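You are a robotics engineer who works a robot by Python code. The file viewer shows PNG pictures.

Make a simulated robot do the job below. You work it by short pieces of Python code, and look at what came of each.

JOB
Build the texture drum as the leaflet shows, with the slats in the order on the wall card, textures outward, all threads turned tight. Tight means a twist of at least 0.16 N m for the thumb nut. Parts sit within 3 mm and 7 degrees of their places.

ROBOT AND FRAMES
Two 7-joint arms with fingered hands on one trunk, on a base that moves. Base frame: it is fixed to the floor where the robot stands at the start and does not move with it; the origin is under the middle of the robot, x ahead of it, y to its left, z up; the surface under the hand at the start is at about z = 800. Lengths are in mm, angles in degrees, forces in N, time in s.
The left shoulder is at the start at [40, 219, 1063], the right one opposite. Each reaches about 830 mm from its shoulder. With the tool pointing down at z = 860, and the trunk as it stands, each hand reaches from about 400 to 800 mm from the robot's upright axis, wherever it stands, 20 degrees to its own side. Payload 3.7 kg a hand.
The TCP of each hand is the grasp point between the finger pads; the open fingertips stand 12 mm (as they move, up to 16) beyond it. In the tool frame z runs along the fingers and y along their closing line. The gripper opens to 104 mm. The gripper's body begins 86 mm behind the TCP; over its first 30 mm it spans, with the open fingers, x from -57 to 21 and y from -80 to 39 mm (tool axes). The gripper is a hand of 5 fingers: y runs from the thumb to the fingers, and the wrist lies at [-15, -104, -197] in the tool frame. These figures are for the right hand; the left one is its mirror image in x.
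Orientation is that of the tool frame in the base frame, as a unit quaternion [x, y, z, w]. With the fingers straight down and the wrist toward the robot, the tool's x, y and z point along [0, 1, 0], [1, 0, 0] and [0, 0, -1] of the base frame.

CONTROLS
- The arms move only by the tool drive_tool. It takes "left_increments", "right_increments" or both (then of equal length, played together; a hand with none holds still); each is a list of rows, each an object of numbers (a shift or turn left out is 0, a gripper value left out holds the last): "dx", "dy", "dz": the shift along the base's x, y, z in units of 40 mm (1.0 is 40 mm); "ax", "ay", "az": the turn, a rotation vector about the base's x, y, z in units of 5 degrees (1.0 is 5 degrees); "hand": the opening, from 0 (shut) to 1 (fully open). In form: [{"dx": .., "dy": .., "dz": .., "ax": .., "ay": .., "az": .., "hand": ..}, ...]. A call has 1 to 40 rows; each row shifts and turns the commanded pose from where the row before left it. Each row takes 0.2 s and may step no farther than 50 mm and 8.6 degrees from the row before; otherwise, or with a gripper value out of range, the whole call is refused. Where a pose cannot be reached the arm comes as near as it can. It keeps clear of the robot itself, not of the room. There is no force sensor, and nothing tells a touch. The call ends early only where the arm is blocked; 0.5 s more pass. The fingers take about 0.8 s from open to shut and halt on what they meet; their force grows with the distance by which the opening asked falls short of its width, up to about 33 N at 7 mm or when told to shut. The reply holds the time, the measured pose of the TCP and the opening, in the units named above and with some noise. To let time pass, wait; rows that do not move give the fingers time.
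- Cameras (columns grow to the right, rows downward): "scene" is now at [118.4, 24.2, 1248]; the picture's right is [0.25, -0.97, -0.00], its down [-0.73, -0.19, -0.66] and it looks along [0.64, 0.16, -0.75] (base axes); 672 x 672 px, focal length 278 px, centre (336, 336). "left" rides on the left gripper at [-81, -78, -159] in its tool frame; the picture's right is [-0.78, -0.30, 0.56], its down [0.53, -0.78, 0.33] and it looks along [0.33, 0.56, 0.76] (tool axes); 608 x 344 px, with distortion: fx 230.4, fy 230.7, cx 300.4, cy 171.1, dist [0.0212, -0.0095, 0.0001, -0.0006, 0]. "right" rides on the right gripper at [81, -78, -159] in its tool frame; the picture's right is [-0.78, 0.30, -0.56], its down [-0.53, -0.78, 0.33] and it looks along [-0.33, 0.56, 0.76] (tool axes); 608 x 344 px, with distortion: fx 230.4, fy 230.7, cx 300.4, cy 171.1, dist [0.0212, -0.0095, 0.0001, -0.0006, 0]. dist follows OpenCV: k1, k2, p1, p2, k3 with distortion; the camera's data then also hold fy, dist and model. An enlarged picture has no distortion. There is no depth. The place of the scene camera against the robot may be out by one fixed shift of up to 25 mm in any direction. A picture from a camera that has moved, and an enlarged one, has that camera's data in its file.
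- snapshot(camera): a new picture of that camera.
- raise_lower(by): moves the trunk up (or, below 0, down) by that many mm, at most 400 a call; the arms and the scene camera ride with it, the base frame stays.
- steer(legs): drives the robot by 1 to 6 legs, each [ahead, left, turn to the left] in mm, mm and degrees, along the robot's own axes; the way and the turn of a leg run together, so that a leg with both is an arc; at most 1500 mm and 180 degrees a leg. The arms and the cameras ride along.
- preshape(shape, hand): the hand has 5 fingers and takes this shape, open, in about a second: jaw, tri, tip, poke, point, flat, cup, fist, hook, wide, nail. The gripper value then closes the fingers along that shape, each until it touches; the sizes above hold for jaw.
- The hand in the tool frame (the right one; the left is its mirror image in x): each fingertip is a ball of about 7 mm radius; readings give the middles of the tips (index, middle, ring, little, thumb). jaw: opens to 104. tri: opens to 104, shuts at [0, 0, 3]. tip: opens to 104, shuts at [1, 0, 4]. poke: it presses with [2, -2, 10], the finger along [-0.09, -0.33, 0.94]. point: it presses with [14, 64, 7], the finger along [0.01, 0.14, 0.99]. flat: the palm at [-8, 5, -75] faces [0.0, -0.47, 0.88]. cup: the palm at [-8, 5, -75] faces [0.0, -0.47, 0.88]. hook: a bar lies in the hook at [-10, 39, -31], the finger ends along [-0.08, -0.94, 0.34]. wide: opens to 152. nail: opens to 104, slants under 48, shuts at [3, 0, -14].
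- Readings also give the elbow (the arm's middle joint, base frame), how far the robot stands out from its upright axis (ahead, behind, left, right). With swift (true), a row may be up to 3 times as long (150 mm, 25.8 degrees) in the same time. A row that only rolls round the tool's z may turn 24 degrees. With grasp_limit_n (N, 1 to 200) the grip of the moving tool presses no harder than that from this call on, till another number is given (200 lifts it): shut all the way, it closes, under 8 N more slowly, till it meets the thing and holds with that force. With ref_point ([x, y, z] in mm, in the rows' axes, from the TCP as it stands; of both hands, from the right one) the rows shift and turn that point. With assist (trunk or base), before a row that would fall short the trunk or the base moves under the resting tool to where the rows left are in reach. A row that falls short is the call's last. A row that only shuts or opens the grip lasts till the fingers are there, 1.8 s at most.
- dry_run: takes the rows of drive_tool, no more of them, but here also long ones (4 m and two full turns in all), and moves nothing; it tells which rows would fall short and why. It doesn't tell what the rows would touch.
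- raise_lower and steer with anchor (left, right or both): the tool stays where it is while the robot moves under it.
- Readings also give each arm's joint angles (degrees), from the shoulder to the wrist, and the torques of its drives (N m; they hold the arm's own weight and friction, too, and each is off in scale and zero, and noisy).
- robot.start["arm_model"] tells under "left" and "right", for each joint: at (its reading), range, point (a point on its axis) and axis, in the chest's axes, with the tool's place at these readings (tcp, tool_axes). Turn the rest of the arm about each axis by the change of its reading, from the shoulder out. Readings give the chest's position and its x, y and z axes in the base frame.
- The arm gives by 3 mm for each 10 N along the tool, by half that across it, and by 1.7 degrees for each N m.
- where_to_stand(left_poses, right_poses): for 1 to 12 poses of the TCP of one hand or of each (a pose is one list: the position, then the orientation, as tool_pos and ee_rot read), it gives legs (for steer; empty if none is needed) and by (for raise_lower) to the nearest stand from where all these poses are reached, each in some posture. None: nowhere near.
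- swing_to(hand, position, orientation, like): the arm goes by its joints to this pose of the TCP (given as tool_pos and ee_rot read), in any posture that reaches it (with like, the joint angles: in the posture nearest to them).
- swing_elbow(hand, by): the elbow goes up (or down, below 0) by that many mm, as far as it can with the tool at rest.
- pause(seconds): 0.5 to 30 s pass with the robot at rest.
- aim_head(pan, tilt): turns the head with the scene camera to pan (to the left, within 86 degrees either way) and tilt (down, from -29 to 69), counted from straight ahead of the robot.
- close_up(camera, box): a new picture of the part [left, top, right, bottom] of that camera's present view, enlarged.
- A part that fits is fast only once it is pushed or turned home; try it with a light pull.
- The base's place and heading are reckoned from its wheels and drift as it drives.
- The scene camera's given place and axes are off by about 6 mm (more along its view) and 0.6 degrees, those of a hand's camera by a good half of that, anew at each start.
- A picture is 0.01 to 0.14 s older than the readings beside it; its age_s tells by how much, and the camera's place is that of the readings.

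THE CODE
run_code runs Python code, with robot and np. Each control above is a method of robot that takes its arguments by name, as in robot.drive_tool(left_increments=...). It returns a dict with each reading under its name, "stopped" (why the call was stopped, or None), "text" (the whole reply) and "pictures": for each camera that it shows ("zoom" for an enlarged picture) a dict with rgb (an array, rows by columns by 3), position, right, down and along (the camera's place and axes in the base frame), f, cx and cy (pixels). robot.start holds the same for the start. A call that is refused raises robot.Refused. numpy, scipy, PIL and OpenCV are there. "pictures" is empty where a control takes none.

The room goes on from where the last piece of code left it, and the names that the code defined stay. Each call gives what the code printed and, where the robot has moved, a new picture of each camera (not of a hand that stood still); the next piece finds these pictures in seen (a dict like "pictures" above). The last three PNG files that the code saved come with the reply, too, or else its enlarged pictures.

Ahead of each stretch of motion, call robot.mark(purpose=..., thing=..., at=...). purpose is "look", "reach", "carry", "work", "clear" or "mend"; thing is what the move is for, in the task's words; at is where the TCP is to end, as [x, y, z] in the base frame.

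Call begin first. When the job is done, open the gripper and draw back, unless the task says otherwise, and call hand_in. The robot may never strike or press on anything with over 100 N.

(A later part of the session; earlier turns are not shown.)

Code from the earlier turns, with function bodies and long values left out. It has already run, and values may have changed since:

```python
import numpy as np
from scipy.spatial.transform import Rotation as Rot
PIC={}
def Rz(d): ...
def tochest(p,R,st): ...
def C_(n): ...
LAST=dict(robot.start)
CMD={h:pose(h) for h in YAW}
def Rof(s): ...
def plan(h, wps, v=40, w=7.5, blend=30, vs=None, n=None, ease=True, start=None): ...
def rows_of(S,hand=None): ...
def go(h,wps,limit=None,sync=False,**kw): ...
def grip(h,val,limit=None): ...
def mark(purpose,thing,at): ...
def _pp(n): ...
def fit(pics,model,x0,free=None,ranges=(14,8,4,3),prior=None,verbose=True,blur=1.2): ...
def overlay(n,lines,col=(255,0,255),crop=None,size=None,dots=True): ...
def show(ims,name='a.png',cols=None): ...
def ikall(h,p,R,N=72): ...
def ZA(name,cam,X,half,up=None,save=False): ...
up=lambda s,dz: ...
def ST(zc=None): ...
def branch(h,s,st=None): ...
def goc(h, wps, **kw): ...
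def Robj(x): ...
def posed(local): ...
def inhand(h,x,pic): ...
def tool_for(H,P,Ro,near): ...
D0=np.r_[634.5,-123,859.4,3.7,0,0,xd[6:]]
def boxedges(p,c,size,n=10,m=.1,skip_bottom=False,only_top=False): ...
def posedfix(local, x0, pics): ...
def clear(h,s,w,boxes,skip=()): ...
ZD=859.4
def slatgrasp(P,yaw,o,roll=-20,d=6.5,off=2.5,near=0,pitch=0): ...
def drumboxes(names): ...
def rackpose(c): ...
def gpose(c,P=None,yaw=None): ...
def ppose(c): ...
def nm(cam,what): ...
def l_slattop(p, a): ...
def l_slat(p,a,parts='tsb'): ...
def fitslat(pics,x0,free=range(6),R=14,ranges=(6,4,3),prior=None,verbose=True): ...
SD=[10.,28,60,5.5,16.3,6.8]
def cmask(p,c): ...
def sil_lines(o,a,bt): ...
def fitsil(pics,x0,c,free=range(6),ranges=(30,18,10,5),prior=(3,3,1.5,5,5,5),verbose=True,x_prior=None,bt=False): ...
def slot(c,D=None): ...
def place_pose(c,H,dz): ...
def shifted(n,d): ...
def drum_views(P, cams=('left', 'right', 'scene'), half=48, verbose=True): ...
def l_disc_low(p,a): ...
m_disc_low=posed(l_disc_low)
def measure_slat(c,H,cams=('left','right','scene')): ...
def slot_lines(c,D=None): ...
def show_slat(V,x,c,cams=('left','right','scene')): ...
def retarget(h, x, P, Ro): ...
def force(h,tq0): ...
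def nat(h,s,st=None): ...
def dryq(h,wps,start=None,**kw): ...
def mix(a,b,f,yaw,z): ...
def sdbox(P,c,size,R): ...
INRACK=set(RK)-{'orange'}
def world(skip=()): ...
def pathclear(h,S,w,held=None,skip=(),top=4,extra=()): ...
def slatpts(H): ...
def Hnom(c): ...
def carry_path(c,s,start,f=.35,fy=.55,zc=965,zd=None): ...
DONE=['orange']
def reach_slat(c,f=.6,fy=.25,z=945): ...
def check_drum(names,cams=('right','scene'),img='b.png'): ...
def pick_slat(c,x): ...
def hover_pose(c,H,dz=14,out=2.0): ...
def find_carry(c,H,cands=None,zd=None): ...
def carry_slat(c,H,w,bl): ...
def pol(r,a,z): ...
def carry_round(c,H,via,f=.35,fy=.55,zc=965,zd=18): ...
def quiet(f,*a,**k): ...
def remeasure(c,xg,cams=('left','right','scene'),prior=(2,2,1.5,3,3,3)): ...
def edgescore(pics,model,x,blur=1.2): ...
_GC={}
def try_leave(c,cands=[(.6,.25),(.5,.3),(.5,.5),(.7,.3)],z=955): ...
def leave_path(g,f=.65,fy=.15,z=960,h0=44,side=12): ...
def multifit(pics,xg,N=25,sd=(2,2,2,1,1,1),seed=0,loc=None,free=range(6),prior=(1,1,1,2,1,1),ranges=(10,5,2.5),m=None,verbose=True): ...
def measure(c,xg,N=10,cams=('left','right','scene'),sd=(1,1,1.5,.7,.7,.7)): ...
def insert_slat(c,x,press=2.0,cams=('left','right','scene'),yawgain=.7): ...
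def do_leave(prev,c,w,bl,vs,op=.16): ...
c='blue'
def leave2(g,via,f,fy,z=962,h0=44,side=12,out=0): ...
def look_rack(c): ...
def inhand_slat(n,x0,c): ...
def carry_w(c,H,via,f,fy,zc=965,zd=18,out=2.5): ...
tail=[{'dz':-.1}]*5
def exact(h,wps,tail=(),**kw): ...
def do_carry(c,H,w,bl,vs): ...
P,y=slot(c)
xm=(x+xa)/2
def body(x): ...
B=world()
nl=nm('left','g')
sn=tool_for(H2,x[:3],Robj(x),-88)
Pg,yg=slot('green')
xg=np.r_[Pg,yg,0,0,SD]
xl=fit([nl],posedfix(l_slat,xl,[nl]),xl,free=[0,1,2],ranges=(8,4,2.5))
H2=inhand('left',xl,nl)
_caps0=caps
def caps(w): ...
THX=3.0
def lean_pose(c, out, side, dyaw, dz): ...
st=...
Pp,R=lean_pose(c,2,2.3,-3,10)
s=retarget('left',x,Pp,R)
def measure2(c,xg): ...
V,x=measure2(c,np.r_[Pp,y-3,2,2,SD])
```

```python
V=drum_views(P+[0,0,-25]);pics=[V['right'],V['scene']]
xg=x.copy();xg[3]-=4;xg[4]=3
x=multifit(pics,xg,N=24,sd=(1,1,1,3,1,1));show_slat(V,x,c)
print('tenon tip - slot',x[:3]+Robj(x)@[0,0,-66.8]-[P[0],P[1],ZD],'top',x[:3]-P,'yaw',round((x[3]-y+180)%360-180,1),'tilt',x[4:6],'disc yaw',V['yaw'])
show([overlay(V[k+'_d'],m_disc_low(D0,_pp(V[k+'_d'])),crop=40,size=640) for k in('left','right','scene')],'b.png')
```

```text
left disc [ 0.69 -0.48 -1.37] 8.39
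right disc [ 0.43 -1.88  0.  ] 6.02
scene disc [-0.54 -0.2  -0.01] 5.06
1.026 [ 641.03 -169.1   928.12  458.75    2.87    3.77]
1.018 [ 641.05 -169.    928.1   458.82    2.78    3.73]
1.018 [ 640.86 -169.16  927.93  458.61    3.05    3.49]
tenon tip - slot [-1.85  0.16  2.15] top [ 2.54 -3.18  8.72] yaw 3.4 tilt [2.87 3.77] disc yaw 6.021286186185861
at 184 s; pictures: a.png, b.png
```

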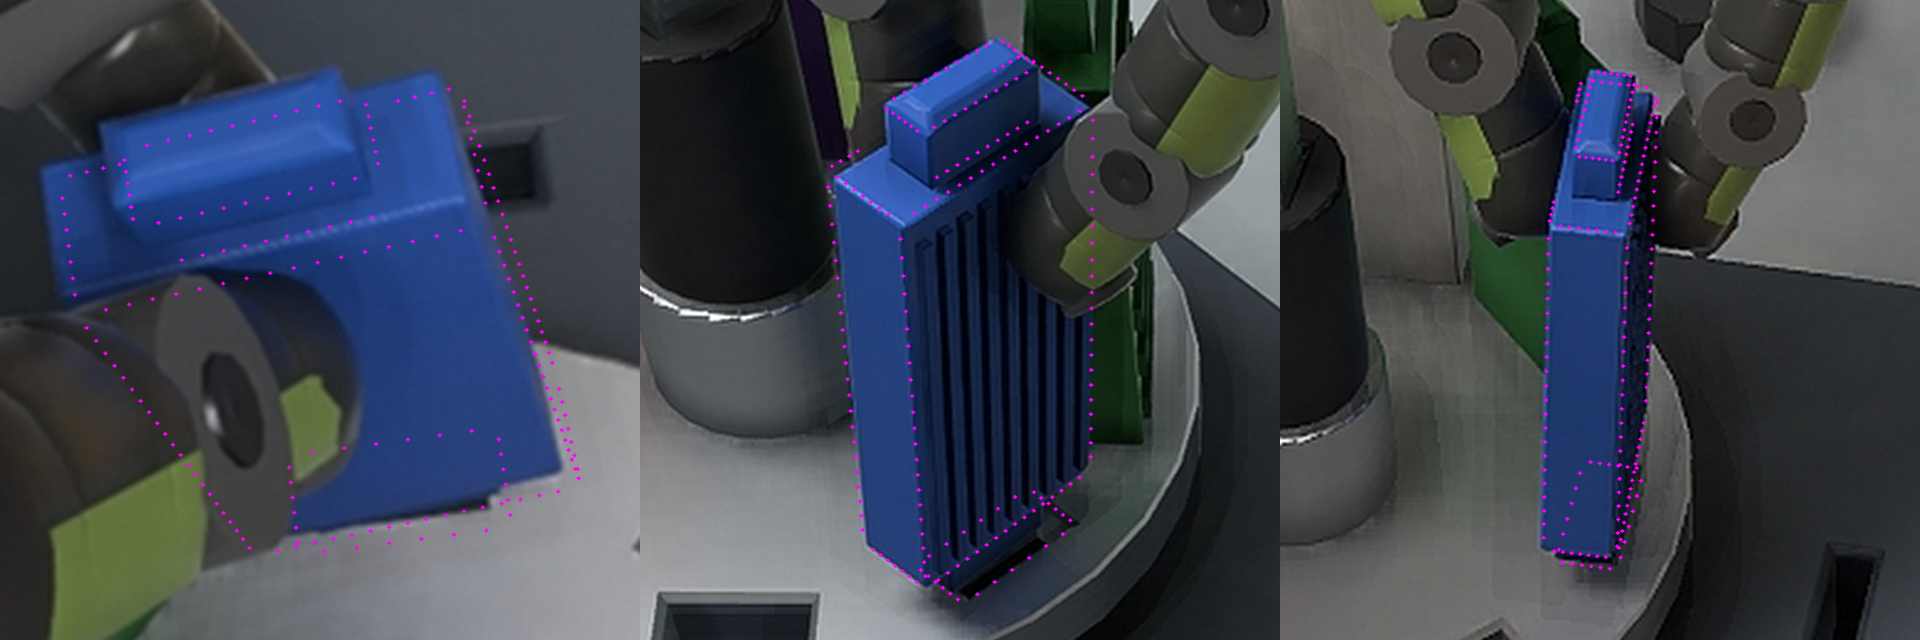

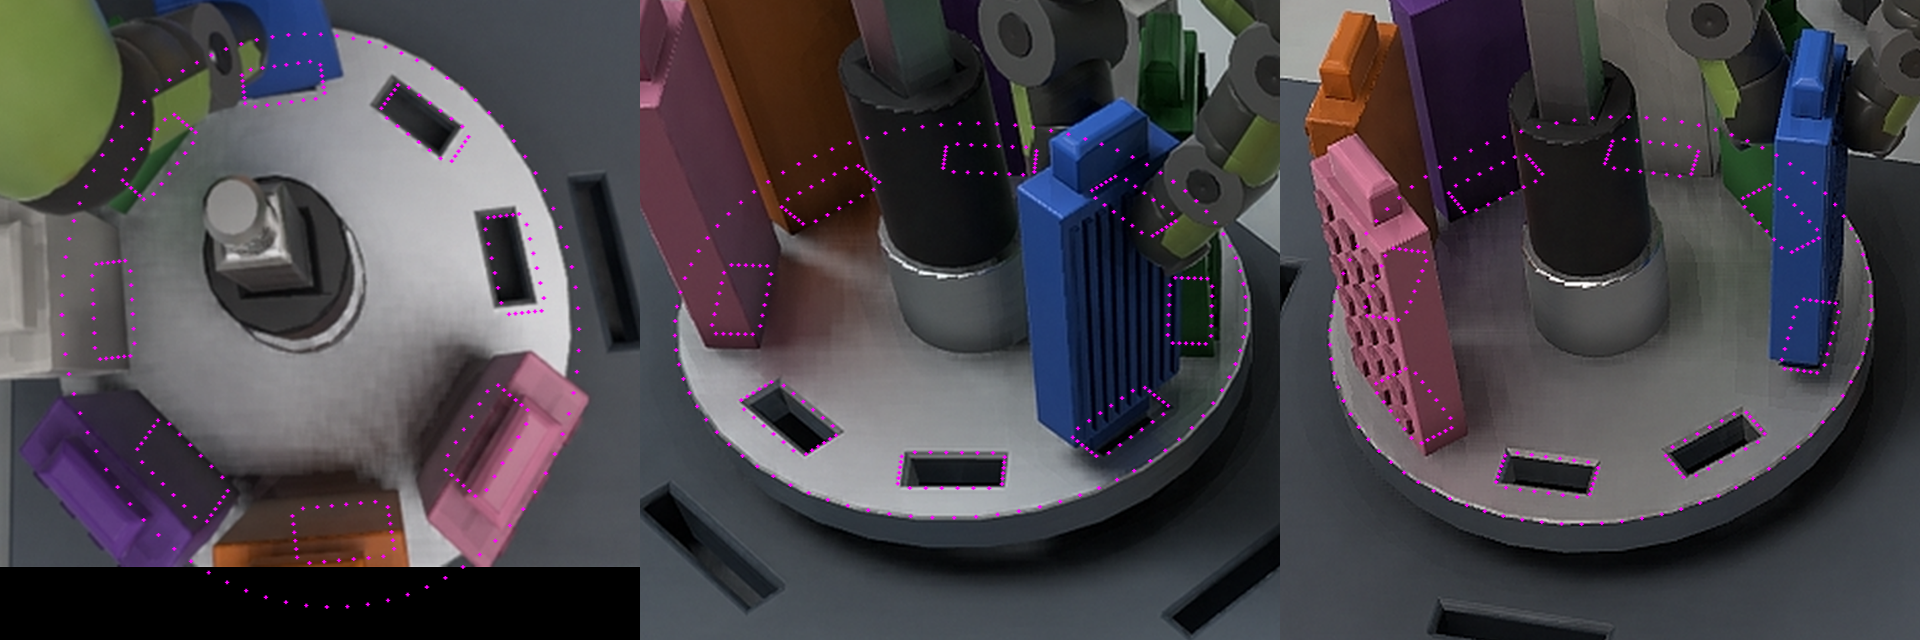

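```python
Pp,R=lean_pose(c,2,2.3,1.2,0);s=retarget('left',x,Pp,R);print(s,CMD['left'])
Pp2,R2=lean_pose(c,1,1.2,1.0,-.5);s2=retarget('left',x,Pp2,R2)
tq0=np.array(LAST['left_joint torques'])
mark('work',c+' slat',s2)
go('left',[up(s,8.3),up(s,3),up(s2,-1.5)],v=4,vs=[3,3,3],blend=1,w=4)
print('F',force('left',tq0),LAST['left_fingertips'])
V,x=measure(c,np.r_[Pp2,y,1,1,SD],cams=('right','scene'))
```

```text
[ 647.08 -170.21  913.02  -74.1    -2.54  -24.46] [ 646.65 -171.02  921.67  -71.88   -4.09  -25.21]
left true [ 648.51 -169.31  912.5   -74.69   -1.09  -23.65] err [ 2.71  0.    1.25 -0.45  0.28 -0.12] w 4.7 q [ 66.  27. -56.  50. -78.  90. 130.] elb [ 422.   11. 1090.] t 185.3
F [ 0.94 -0.46  2.43] [[-2.5, 6.1, 4.1], [9.2, -2.2, -58.1], [26.1, -3.4, -66.7], [36.5, -7.0, -70.2], [0.2, -12.1, 2.1]]
sil [ 639.51 -166.56  918.51  458.01    1.05    0.04] n [59, 64] med 0.59 dil [-1.04  1.14]
0.95 [ 639.65 -166.66  918.89  456.87    0.74    0.23]
0.946 [ 639.63 -166.64  919.    456.95    0.69    0.24]
0.945 [ 639.61 -166.64  919.    456.98    0.68    0.22]
tenon tip - slot [ 0.9   0.11 -7.31] top [ 1.16 -0.74 -0.51] yaw 1.6 tilt [0.74 0.23]
at 185 s; pictures: scene, left, a.png
```

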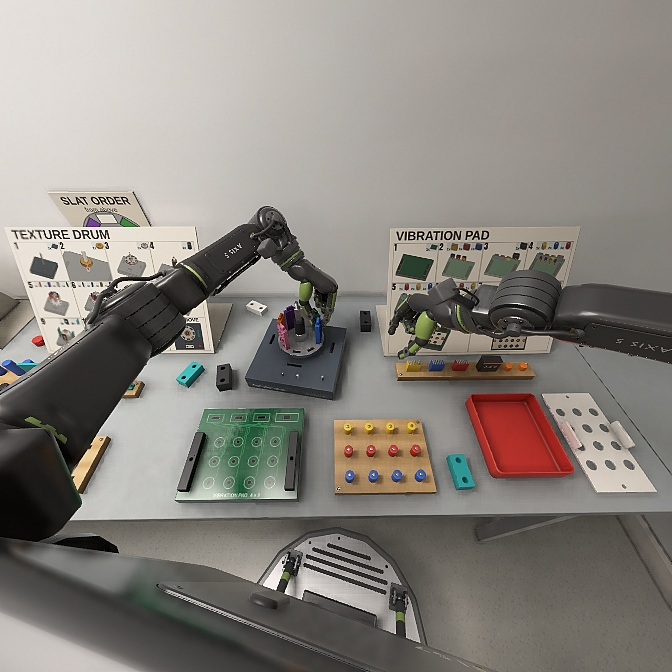

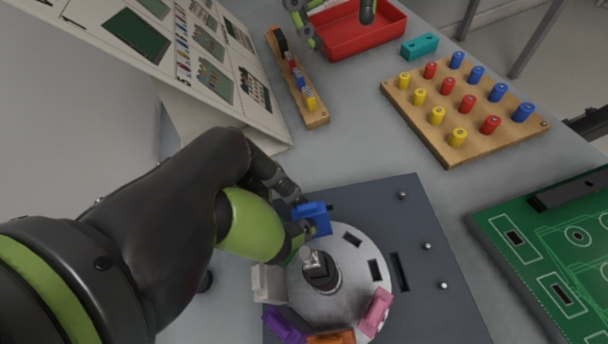

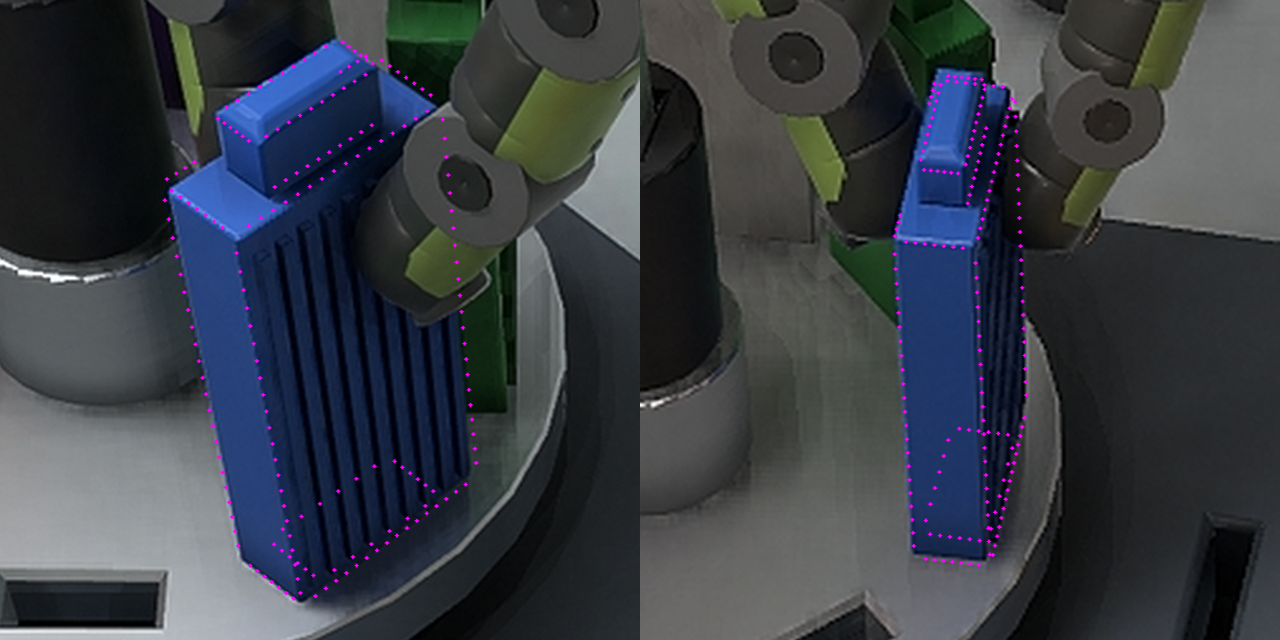

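```python
DONE.append('blue');THX=0.
c='yellow';g=gpose(c);print(g,ppose(c));print(branch('left',g));print(branch('left',ppose(c)))
for via in([(25,270,998,5)],[(45,235,995,5)],[(30,330,995,5)]):
    for f,fy in[(.5,.5),(.5,.1),(.4,.9)]:leave2(g,via,f,fy,968,46,12,2)
```

```text
[231.56 236.5  868.75  15.4    0.   -22.  ] [ 603.98 -153.03  916.15   50.31    0.    -22.  ]
d 440 m 36 [127  63 108  95  86  79  47] | m 36 [ 127   63  108   95  -94  -79 -133]
d 339 m 23 [ 100   40 -124  120 -140   79  -27] | m 24 [ 78  46 -98 120  33 -89 138]
[(25, 270, 998, 5)] 0.5 0.5 23 every row is in reach [(-0.2, 'blue', 3, 0.0), (1.1, 'blueT', 3, 0.0), (2.3, 'thread', 6, 3.2), (4.3, 'green', 3, 0.0), (4.3, 'shaft', 4, 0.0), (6.8, 'greenT', 3, 0.6)]
[(25, 270, 998, 5)] 0.5 0.1 25 every row is in reach [(-0.2, 'blue', 3, 0.0), (1.1, 'blueT', 3, 0.0), (2.2, 'thread', 6, 3.2), (4.3, 'green', 3, 0.0), (4.3, 'shaft', 4, 0.0), (6.8, 'greenT', 3, 0.6)]
[(25, 270, 998, 5)] 0.4 0.9 26 left hand would fall short: row 9, 10, 11, 12, 13, 14, 15 (row 9: joint 3, 7 at its end (1 is at the shoulder); short by 6.0 mm and 2.0 degrees; another posture of the arm reaches the last p [(-0.1, 'blue', 3, 0.0), (1.1, 'blueT', 3, 0.0), (2.1, 'thread', 6, 3.2), (4.3, 'green', 3, 0.0), (4.3, 'shaft', 4, 0.0), (6.8, 'greenT', 3, 0.3)]
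[(45, 235, 995, 5)] 0.5 0.5 23 every row is in reach [(-0.1, 'blue', 3, 0.0), (1.1, 'blueT', 3, 0.0), (4.3, 'green', 3, 0.0), (4.3, 'shaft', 4, 0.0), (4.4, 'thread', 5, 0.0), (6.8, 'greenT', 3, 0.6)]
[(45, 235, 995, 5)] 0.5 0.1 25 every row is in reach [(-0.1, 'blue', 3, 0.0), (1.1, 'blueT', 3, 0.0), (4.3, 'green', 3, 0.0), (4.3, 'shaft', 4, 0.0), (4.4, 'thread', 5, 0.0), (6.8, 'greenT', 3, 0.3)]
[(45, 235, 995, 5)] 0.4 0.9 26 left hand would fall short: row 9, 10, 11, 12, 13, 14, 15 (row 9: joint 3, 7 at its end (1 is at the shoulder); short by 11.0 mm and 4.0 degrees; another posture of the arm reaches the last  [(-0.0, 'blue', 3, 0.0), (1.1, 'blueT', 3, 0.0), (4.3, 'green', 3, 0.0), (4.3, 'shaft', 4, 0.0), (4.4, 'thread', 5, 0.0), (6.7, 'greenT', 3, 0.3)]
[(30, 330, 995, 5)] 0.5 0.5 23 every row is in reach [(-0.1, 'blue', 3, 0.0), (1.1, 'blueT', 3, 0.0), (4.0, 'thread', 3, 3.6), (4.3, 'green', 3, 0.0), (4.3, 'shaft', 4, 0.0), (6.8, 'greenT', 3, 0.3)]
[(30, 330, 995, 5)] 0.5 0.1 25 every row is in reach [(-0.1, 'blue', 3, 0.0), (1.1, 'blueT', 3, 0.0), (4.2, 'thread', 3, 3.6), (4.3, 'green', 3, 0.0), (4.3, 'shaft', 4, 0.0), (6.8, 'greenT', 3, 0.6)]
[(30, 330, 995, 5)] 0.4 0.9 26 left hand would fall short: row 10, 11, 12, 13, 14, 15 (row 10: joint 3, 7 at its end (1 is at the shoulder); short by 19.0 mm and 7.0 degrees; another posture of the arm reaches the last po [(-0.0, 'blue', 3, 0.0), (1.1, 'blueT', 3, 0.0), (4.3, 'green', 3, 0.0), (4.3, 'shaft', 4, 0.0), (4.4, 'thread', 5, 0.0), (6.7, 'greenT', 3, 0.3)]
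at 185 s; pictures: scene
```

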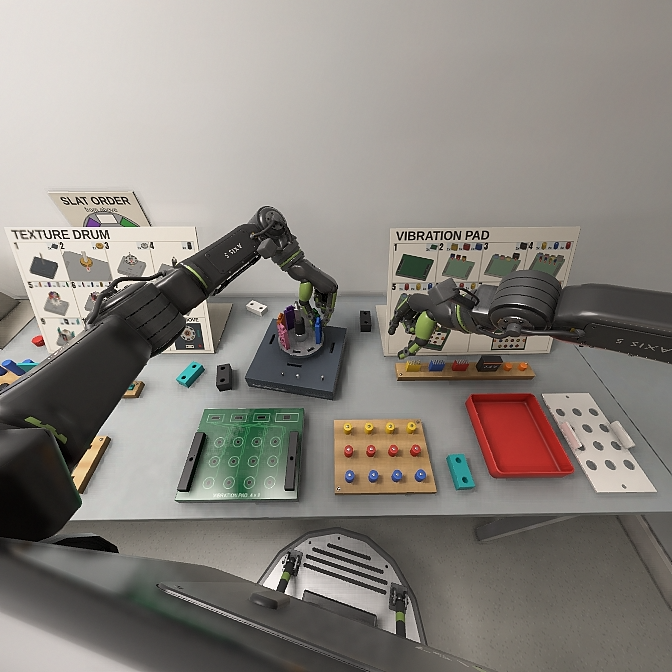

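```python
def chain(h,W):
    S=np.array([CMD[h]]+[np.array(w_,float) for w_ in W]);t=robot.dry_run(**{h+'_increments':rows_of(S)})['text'].split('\n')[0];return 'every row' in t,t[:140]
pp=ppose(c)
for lf,lfy in[(.5,.5),(.5,.1),(.8,.1)]:
    w,bl,vs,ok=quiet(leave2,g,[(45,235,997,5)],lf,lfy,968,46,12,2)
    for f,fy in[(.2,1.),(.5,.5),(.7,.2),(.1,1.5)]:
        a=up(g,90);v1=np.r_[pol(95,205,960),pp[3:]]
        print(lf,lfy,f,fy,chain('left',w+[g,a,mix(a,v1,f,a[3]+fy*(v1[3]-a[3]),965),v1,up(pp,30),pp]))
```

```text
0.5 0.5 0.2 1.0 (False, 'left hand would fall short: row 9, 10, 11 (row 9: joint 4 at its end (1 is at the shoulder); short by 375.0 mm and 0.0 degrees; another post')
0.5 0.5 0.5 0.5 (False, 'left hand would fall short: row 8, 9, 10, 11 (row 8: joint 4 at its end (1 is at the shoulder); short by 39.0 mm and 3.0 degrees; another po')
0.5 0.5 0.7 0.2 (False, 'left hand would fall short: row 8, 9, 10 (row 8: joint 4 at its end (1 is at the shoulder); short by 88.0 mm and 2.0 degrees; another postur')
0.5 0.5 0.1 1.5 (False, 'left hand would fall short: row 9, 10, 11 (row 9: joint 4 at its end (1 is at the shoulder); short by 425.0 mm and 16.0 degrees; another pos')
0.5 0.1 0.2 1.0 (False, 'left hand would fall short: row 9, 10, 11 (row 9: joint 4 at its end (1 is at the shoulder); short by 377.0 mm and 0.0 degrees; another post')
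0.5 0.1 0.5 0.5 (False, 'left hand would fall short: row 8, 9, 10, 11 (row 8: joint 4 at its end (1 is at the shoulder); short by 40.0 mm and 3.0 degrees; another po')
0.5 0.1 0.7 0.2 (False, 'left hand would fall short: row 8, 9, 10 (row 8: joint 4 at its end (1 is at the shoulder); short by 89.0 mm and 2.0 degrees; another postur')
0.5 0.1 0.1 1.5 (False, 'left hand would fall short: row 9, 10, 11 (row 9: joint 4 at its end (1 is at the shoulder); short by 421.0 mm and 16.0 degrees; another pos')
0.8 0.1 0.2 1.0 (False, 'left hand would fall short: row 9, 10, 11 (row 9: joint 4 at its end (1 is at the shoulder); short by 377.0 mm and 0.0 degrees; another post')
0.8 0.1 0.5 0.5 (False, 'left hand would fall short: row 8, 9, 10, 11 (row 8: joint 4 at its end (1 is at the shoulder); short by 38.0 mm and 3.0 degrees; another po')
0.8 0.1 0.7 0.2 (False, 'left hand would fall short: row 8, 9, 10 (row 8: joint 4 at its end (1 is at the shoulder); short by 89.0 mm and 2.0 degrees; another postur')
0.8 0.1 0.1 1.5 (False, 'left hand would fall short: row 9, 10, 11 (row 9: joint 4 at its end (1 is at the shoulder); short by 422.0 mm and 16.0 degrees; another pos')
at 185 s; pictures: scene
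```

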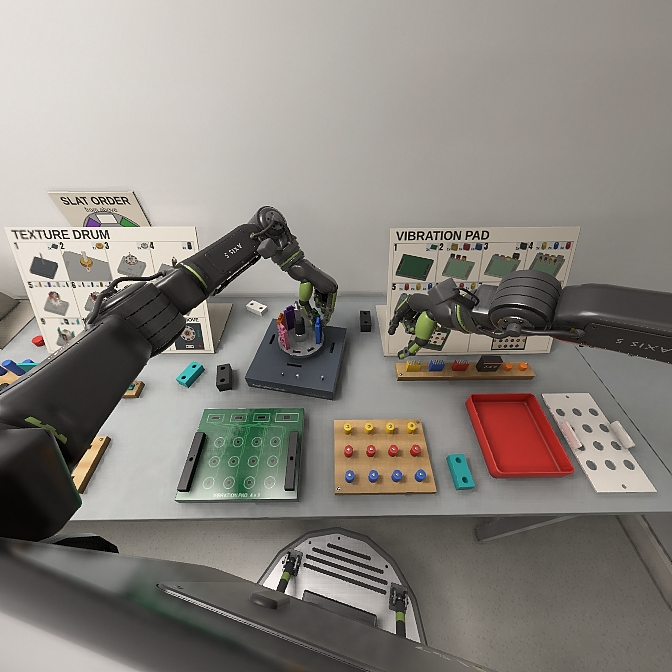

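```python
def dist(h,s):return ikall(h,*tochest(s[:3],Rof(s),ST()),N=2)[3]
def chain2(h,W,bl,N=40):
    S,_=plan(h,W,blend=bl,w=8);S=S[np.unique(np.linspace(0,len(S)-1,N+1).round().astype(int))]
    t=robot.dry_run(**{h+'_increments':rows_of(S)})['text'].split('\n')[0];return 'every row' in t,len(S),round(min(dist(h,s) for s in S)),t[27:120]
for lf,lfy in[(.5,.5),(.5,.1)]:
    w,bl,vs,ok=quiet(leave2,g,[(45,235,997,5)],lf,lfy,968,46,12,2)
    for mid,ym in[((450,90),15),((450,90),-10),((450,90),-35),((470,130),15),((470,130),30)]:
      for y1 in(20,50):
        a=up(g,90);v1=np.r_[pol(90,185,965),y1,pp[4:]]
        print(lf,lfy,mid,ym,y1,chain2('left',w+[g,a,np.r_[mid,990,ym,0,-22],v1,up(pp,30),pp],bl+[1,1,50,80,40,8]))
```

```text
0.5 0.5 (450, 90) 15 20 (False, 39, 261, ' row 38 (row 38: joint 1, 2 at its end (1 is at the shoulder); short by 15.0 mm and 0.0 degre')
0.5 0.5 (450, 90) 15 50 (False, 37, 236, ' row 36 (row 36: joint 1, 2 at its end (1 is at the shoulder); short by 19.0 mm and 0.0 degre')
0.5 0.5 (450, 90) -10 20 (False, 39, 269, ' row 38 (row 38: joint 1, 2 at its end (1 is at the shoulder); short by 15.0 mm and 0.0 degre')
0.5 0.5 (450, 90) -10 50 (False, 38, 243, ' row 37 (row 37: joint 1, 2 at its end (1 is at the shoulder); short by 19.0 mm and 0.0 degre')
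0.5 0.5 (450, 90) -35 20 (False, 40, 273, ' row 39 (row 39: joint 1, 2 at its end (1 is at the shoulder); short by 19.0 mm and 0.0 degre')
0.5 0.5 (450, 90) -35 50 (False, 41, 247, ' row 40 (row 40: joint 1, 2 at its end (1 is at the shoulder); short by 18.0 mm and 0.0 degre')
0.5 0.5 (470, 130) 15 20 (False, 39, 267, ' row 38 (row 38: joint 1, 2 at its end (1 is at the shoulder); short by 20.0 mm and 0.0 degre')
0.5 0.5 (470, 130) 15 50 (False, 38, 246, ' row 36, 37 (row 36: joint 1, 2 at its end (1 is at the shoulder); short by 4.0 mm and 0.0 de')
0.5 0.5 (470, 130) 30 20 (False, 39, 263, ' row 38 (row 38: joint 1, 2 at its end (1 is at the shoulder); short by 17.0 mm and 0.0 degre')
0.5 0.5 (470, 130) 30 50 (False, 38, 244, ' row 36, 37 (row 36: joint 1, 2 at its end (1 is at the shoulder); short by 4.0 mm and 0.0 de')
0.5 0.1 (450, 90) 15 20 (False, 41, 261, ' row 40 (row 40: joint 1, 2 at its end (1 is at the shoulder); short by 18.0 mm and 0.0 degre')
0.5 0.1 (450, 90) 15 50 (False, 39, 236, ' row 37, 38 (row 37: joint 1, 2 at its end (1 is at the shoulder); short by 5.0 mm and 0.0 de')
0.5 0.1 (450, 90) -10 20 (False, 41, 269, ' row 40 (row 40: joint 1, 2 at its end (1 is at the shoulder); short by 19.0 mm and 0.0 degre')
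0.5 0.1 (450, 90) -10 50 (False, 40, 243, ' row 38, 39 (row 38: joint 1, 2 at its end (1 is at the shoulder); short by 4.0 mm and 0.0 de')
0.5 0.1 (450, 90) -35 20 (False, 41, 273, ' row 40 (row 40: joint 1, 2 at its end (1 is at the shoulder); short by 18.0 mm and 0.0 degre')
0.5 0.1 (450, 90) -35 50 (False, 41, 247, ' row 40 (row 40: joint 1, 2 at its end (1 is at the shoulder); short by 18.0 mm and 0.0 degre')
0.5 0.1 (470, 130) 15 20 (False, 41, 267, ' row 40 (row 40: joint 1, 2 at its end (1 is at the shoulder); short by 19.0 mm and 0.0 degre')
0.5 0.1 (470, 130) 15 50 (False, 40, 246, ' row 38, 39 (row 38: joint 1, 2 at its end (1 is at the shoulder); short by 4.0 mm and 0.0 de')
0.5 0.1 (470, 130) 30 20 (False, 41, 264, ' row 40 (row 40: joint 1, 2 at its end (1 is at the shoulder); short by 19.0 mm and 0.0 degre')
0.5 0.1 (470, 130) 30 50 (False, 40, 243, ' row 38, 39 (row 38: joint 1, 2 at its end (1 is at the shoulder); short by 4.0 mm and 0.0 de')
at 185 s; pictures: scene
```

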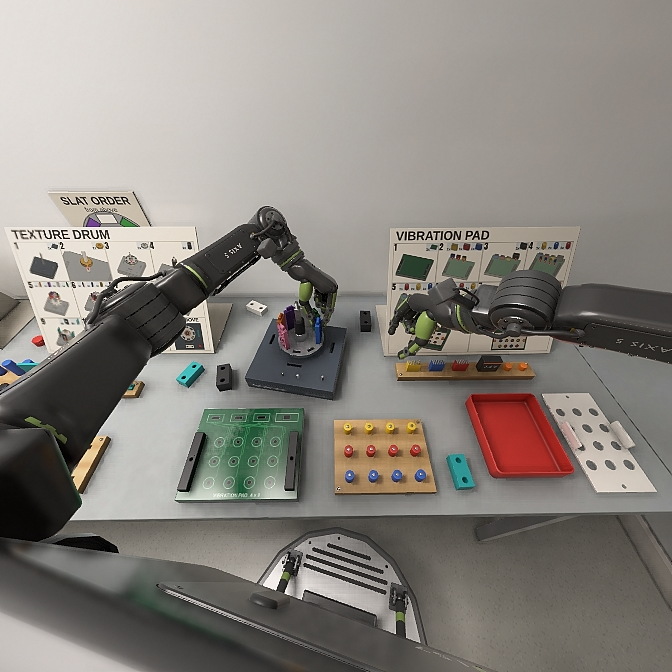

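```python
w,bl,vs,ok=leave2(g,[(45,235,997,5)],.5,.5,968,46,12,1)
n,x=do_leave('blue',c,w,bl,vs,.16)
```

```text
[(45, 235, 997, 5)] 0.5 0.5 23 every row is in reach [(0.2, 'blue', 3, 0.0), (1.4, 'blueT', 3, 0.0), (4.0, 'shaft', 4, 0.0), (4.2, 'thread', 4, 2.6), (4.5, 'green', 3, 0.0), (6.9, 'greenT', 3, 0.3)]
left true [ 647.19 -169.2   910.21  -74.54   -1.37  -23.77] err [ 1.39  0.12 -1.03 -0.3   0.   -0.24] w 17.7 q [ 66.  27. -56.  50. -79.  90. 130.] elb [ 422.   14. 1091.] t 186.6
[[0.1, 14.0, 3.5], [8.3, -3.9, -50.8], [24.8, -6.5, -58.3], [36.3, -8.3, -65.0], [0.4, -16.8, 3.3]]
left true [233.28 236.55 889.46  15.07   0.26 -22.14] err [ 1.72  0.05 -1.29 -0.33  0.26 -0.14] w 26.6 q [  67.  131. -116.   97.  -10.   37.  107.] elb [ -31.  136. 1273.] t 191.5
fit [231.48 230.82 873.17  15.     0.     0.    10.    28.    60.     5.5   16.3    6.8 ] n 128 med 0.38 in 0.92
0.91 vs map [-0.75 -1.39  1.17]
right disc [-1.32 -1.28  0.03] 6.12
scene disc [-0.89 -0.52  0.13] 5.93
orange top off [-0.34  0.65 -0.63] yaw 0.9
purple top off [ 0.36  0.61 -0.69] yaw 0.6
white top off [-0.44  0.68 -0.08] yaw 4.9
green top off [0.32 1.11 0.61] yaw 1.4
pink top off [-0.43 -0.09  0.95] yaw 0.7
blue top off [-0.17 -0.25  0.99] yaw 4.1
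at 191 s; pictures: scene, left, a.png, b.png
```

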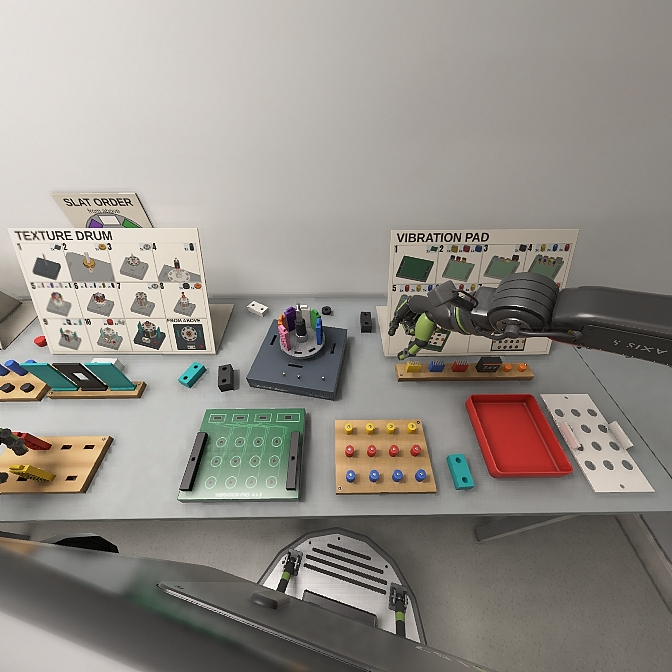

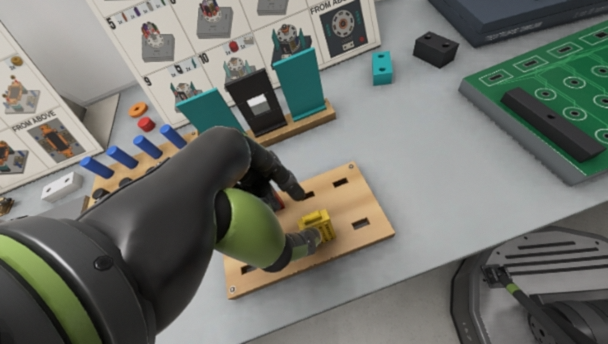

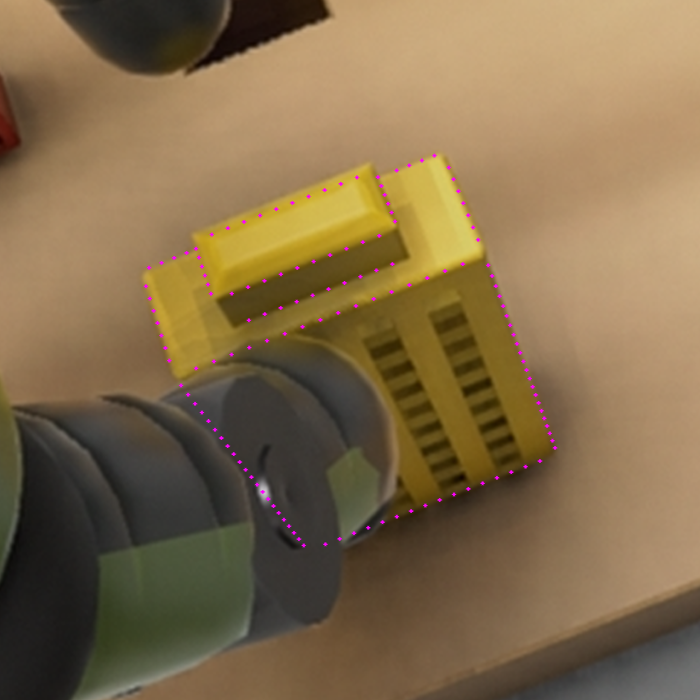

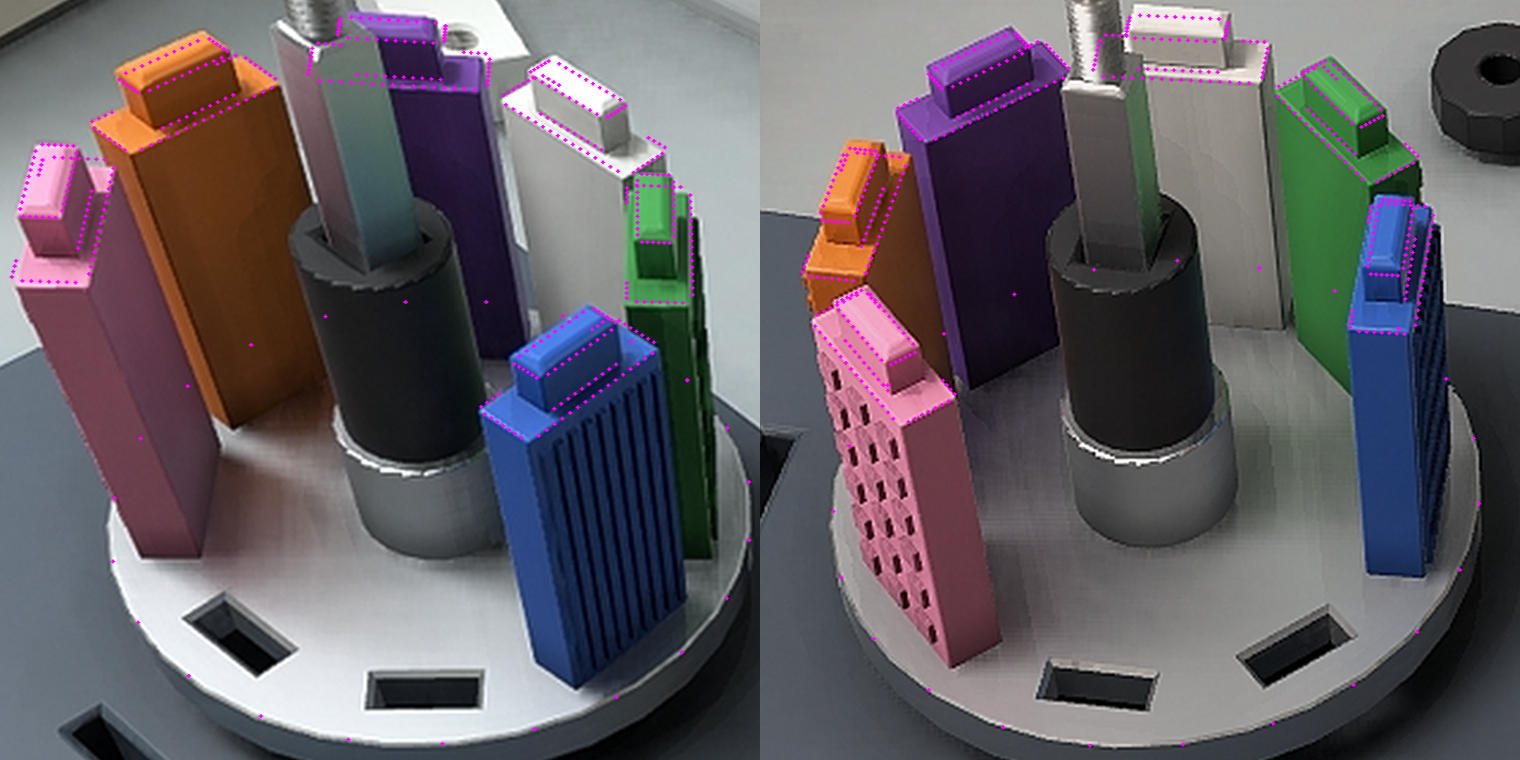

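```python
def pick_slat(c,x,lim=20):
    g=gpose(c,x[:3],x[3]+2)
    goc('left',[g],v=9)
    grip('left',0,limit=lim)
    n=nm('left','grip');ZA(n,'left',x[:3]-[0,0,15],45)
    x0=x.copy();x0[2]+=.5
    x2=inhand_slat(n,x0,c);H=inhand('left',x2,n);print('inhand',H[0],'nominal',Hnom(c)[0])
    INRACK.discard(c)
    show([overlay(n,posed(l_slat)(x2,C_(n)),crop=60,size=600)],'b.png')
    return H
x[2]=872.6;H=pick_slat(c,x);s=hover_pose(c,H);print(s)
def carry_m(c,H,mids,via,zc=965,zd=18,out=2.5):
    s=hover_pose(c,H,14,out);a=CMD['left'].copy();a[2]=zc-8
    V=[np.r_[pol(r,an,z),s[3]+dy,s[4:]] for r,an,z,dy in via];M=[np.r_[m,s[4:]] for m in mids]
    w=[up(CMD['left'],14),a]+M+V+[up(hover_pose(c,H,14,out+1.5),zd),s];bl=[3,50]+[80]*len(M)+[40]*len(V)+[8]
    vs=[8,28]+[42]*(len(w)-5)+[36,22,10]
    return w,bl,vs
for mid in([(430,60,975,0)],[(430,60,975,-25)],[(450,70,975,20)],[(470,20,975,35)]):
  for via in([(85,190,965,-25)],[(85,200,965,0)],[(75,180,975,10)]):
    w,bl,vs=carry_m(c,H,mid,via);ok,t,S=exact('left',w,tail,blend=bl,vs=vs,w=8)
    print(mid,via,ok,len(S),round(min(dist('left',s_) for s_ in S)),t[27:110],pathclear('left',S,8,slatpts(H),skip=('table',),top=2))
```

```text
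left true [230.05 234.69 871.11  16.84  -0.17 -22.  ] err [ 1.07 -0.35  0.48 -0.49  0.09 -0.14] w 26.6 q [  69.  130. -120.   97.   -9.   35.  106.] elb [ -32.  134. 1260.] t 193.1
   miss [-0.65 -0.4   1.76 -0.16 -0.17 -0.  ]
left true [230.31 234.7  871.03  16.85  -0.15 -22.01] err [ 1.33 -0.34  0.4  -0.47  0.11 -0.14] w 6.5 q [  69.  130. -120.   97.   -9.   35.  106.] elb [ -32.  134. 1260.] t 194.8
[[0.0, 7.5, 3.4], [7.9, -2.8, -52.7], [24.8, -6.5, -59.8], [35.3, -7.4, -66.1], [-0.1, -12.0, 2.6]]
0.975 [230.66 230.95 873.1   12.98  -0.26  -1.02]
0.969 [230.75 230.93 873.1   14.29   0.2   -0.77]
0.962 [230.58 230.98 873.07  13.58  -0.18  -1.05]
inhand [-4.2  -0.76 -0.53] nominal [-5.22 -0.5  -1.4 ]
[ 603.51 -155.34  931.36   54.91   -1.05  -21.46]
[(430, 60, 975, 0)] [(85, 190, 965, -25)] True 27 258  [(4.8, 'blue', 99, 26.0), (6.9, 'disc', 99, 26.0)]
[(430, 60, 975, 0)] [(85, 200, 965, 0)] True 25 240  [(4.8, 'blue', 99, 24.0), (6.9, 'disc', 99, 24.0)]
[(430, 60, 975, 0)] [(75, 180, 975, 10)] True 26 239  [(4.8, 'blue', 99, 25.0), (6.9, 'disc', 99, 25.0)]
[(430, 60, 975, -25)] [(85, 190, 965, -25)] False 28 269  row 26, 27, 29, 31 (row 26: joint 1, 2 at its end (1 is at the shoulder); short by [(4.8, 'blue', 99, 27.0), (6.9, 'disc', 99, 27.0)]
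[(430, 60, 975, -25)] [(85, 200, 965, 0)] True 27 249  [(4.8, 'blue', 99, 26.0), (6.9, 'disc', 99, 26.0)]
[(430, 60, 975, -25)] [(75, 180, 975, 10)] True 29 248  [(4.8, 'blue', 99, 28.0), (6.9, 'disc', 99, 28.0)]
[(450, 70, 975, 20)] [(85, 190, 965, -25)] True 27 256  [(4.8, 'blue', 99, 26.0), (6.9, 'disc', 99, 26.0)]
[(450, 70, 975, 20)] [(85, 200, 965, 0)] True 24 241  [(4.8, 'blue', 99, 23.0), (6.9, 'disc', 99, 23.0)]
[(450, 70, 975, 20)] [(75, 180, 975, 10)] True 24 242  [(4.8, 'blue', 99, 23.0), (6.9, 'disc', 99, 23.0)]
[(470, 20, 975, 35)] [(85, 190, 965, -25)] True 27 240  [(4.8, 'blue', 99, 26.0), (6.9, 'disc', 99, 26.0)]
[(470, 20, 975, 35)] [(85, 200, 965, 0)] True 24 233  [(4.8, 'blue', 99, 23.0), (6.9, 'disc', 99, 23.0)]
[(470, 20, 975, 35)] [(75, 180, 975, 10)] True 24 233  [(4.8, 'blue', 99, 23.0), (6.9, 'disc', 99, 23.0)]
at 195 s; pictures: scene, left, b.png
```

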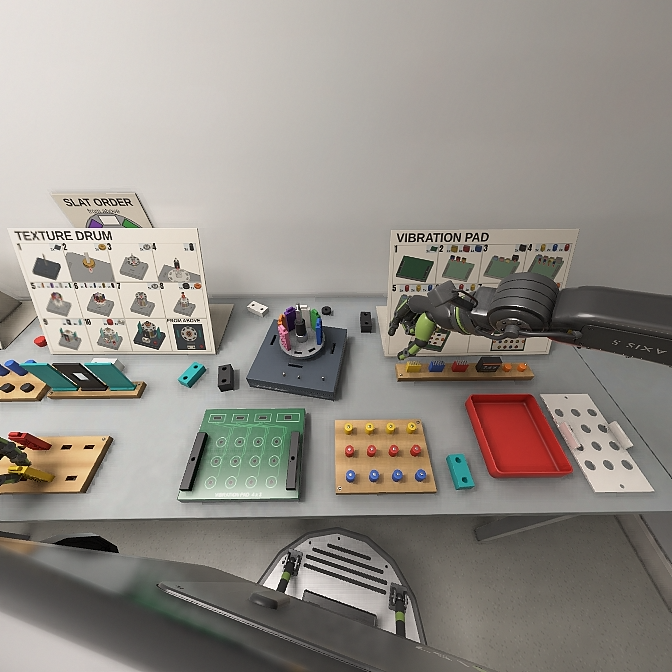

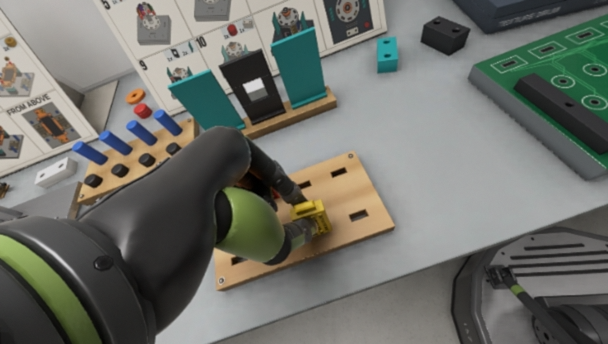

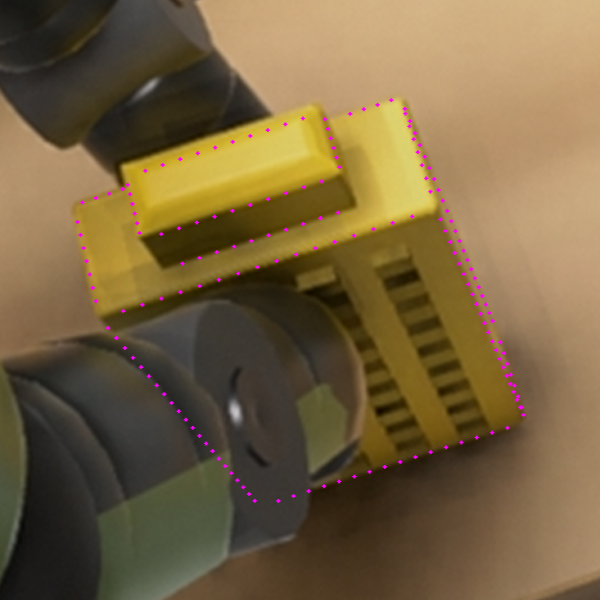

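```python
w,bl,vs=carry_m(c,H,[(445,65,975,15)],[(85,200,965,-8)])
V,x=do_carry(c,H,w,bl,vs)
```

```text
every row is in reach [(4.8, 'blue', 99, 23.0), (6.9, 'disc', 99, 23.0), (10.1, 'shaft', 1, 23.0), (10.4, 'thread', 2, 23.0), (10.9, 'blueT', 99, 23.0), (14.4, 'spacer', 0, 23.0), (21.6, 'pinkT', 9, 23.0)]
left true [ 605.57 -156.38  931.04   54.68   -0.99  -21.56] err [ 2.38 -0.65 -0.32 -0.23  0.07 -0.1 ] w 5.9 q [  48.   38.  -58.  120.   20. -107.  117.] elb [ 351.   68. 1035.] t 202.1
[[0.0, 7.5, 3.4], [7.7, -1.6, -59.0], [24.8, -4.0, -66.0], [36.1, -5.3, -71.4], [-0.1, -12.0, 2.6]]
[ 608.18 -159.11  933.09   50.8    -0.01   -0.12]
sil [ 607.43 -160.09  938.05   52.68    0.57    0.78] n [50, 54, 55] med 0.69 dil [ 0.06 -0.45 -1.14]
0.817 [ 607.97 -159.72  937.62   52.61    0.16    1.04]
0.814 [ 607.78 -159.7   937.75   52.58    0.05    0.86]
0.808 [ 607.74 -159.73  937.92   52.58   -0.02    0.86]
tenon tip - slot [-0.63 -3.02 11.43] top [ 0.58 -3.21 18.22] yaw 1.6 tilt [0.16 1.04]
at 202 s; pictures: scene, left, a.png
```

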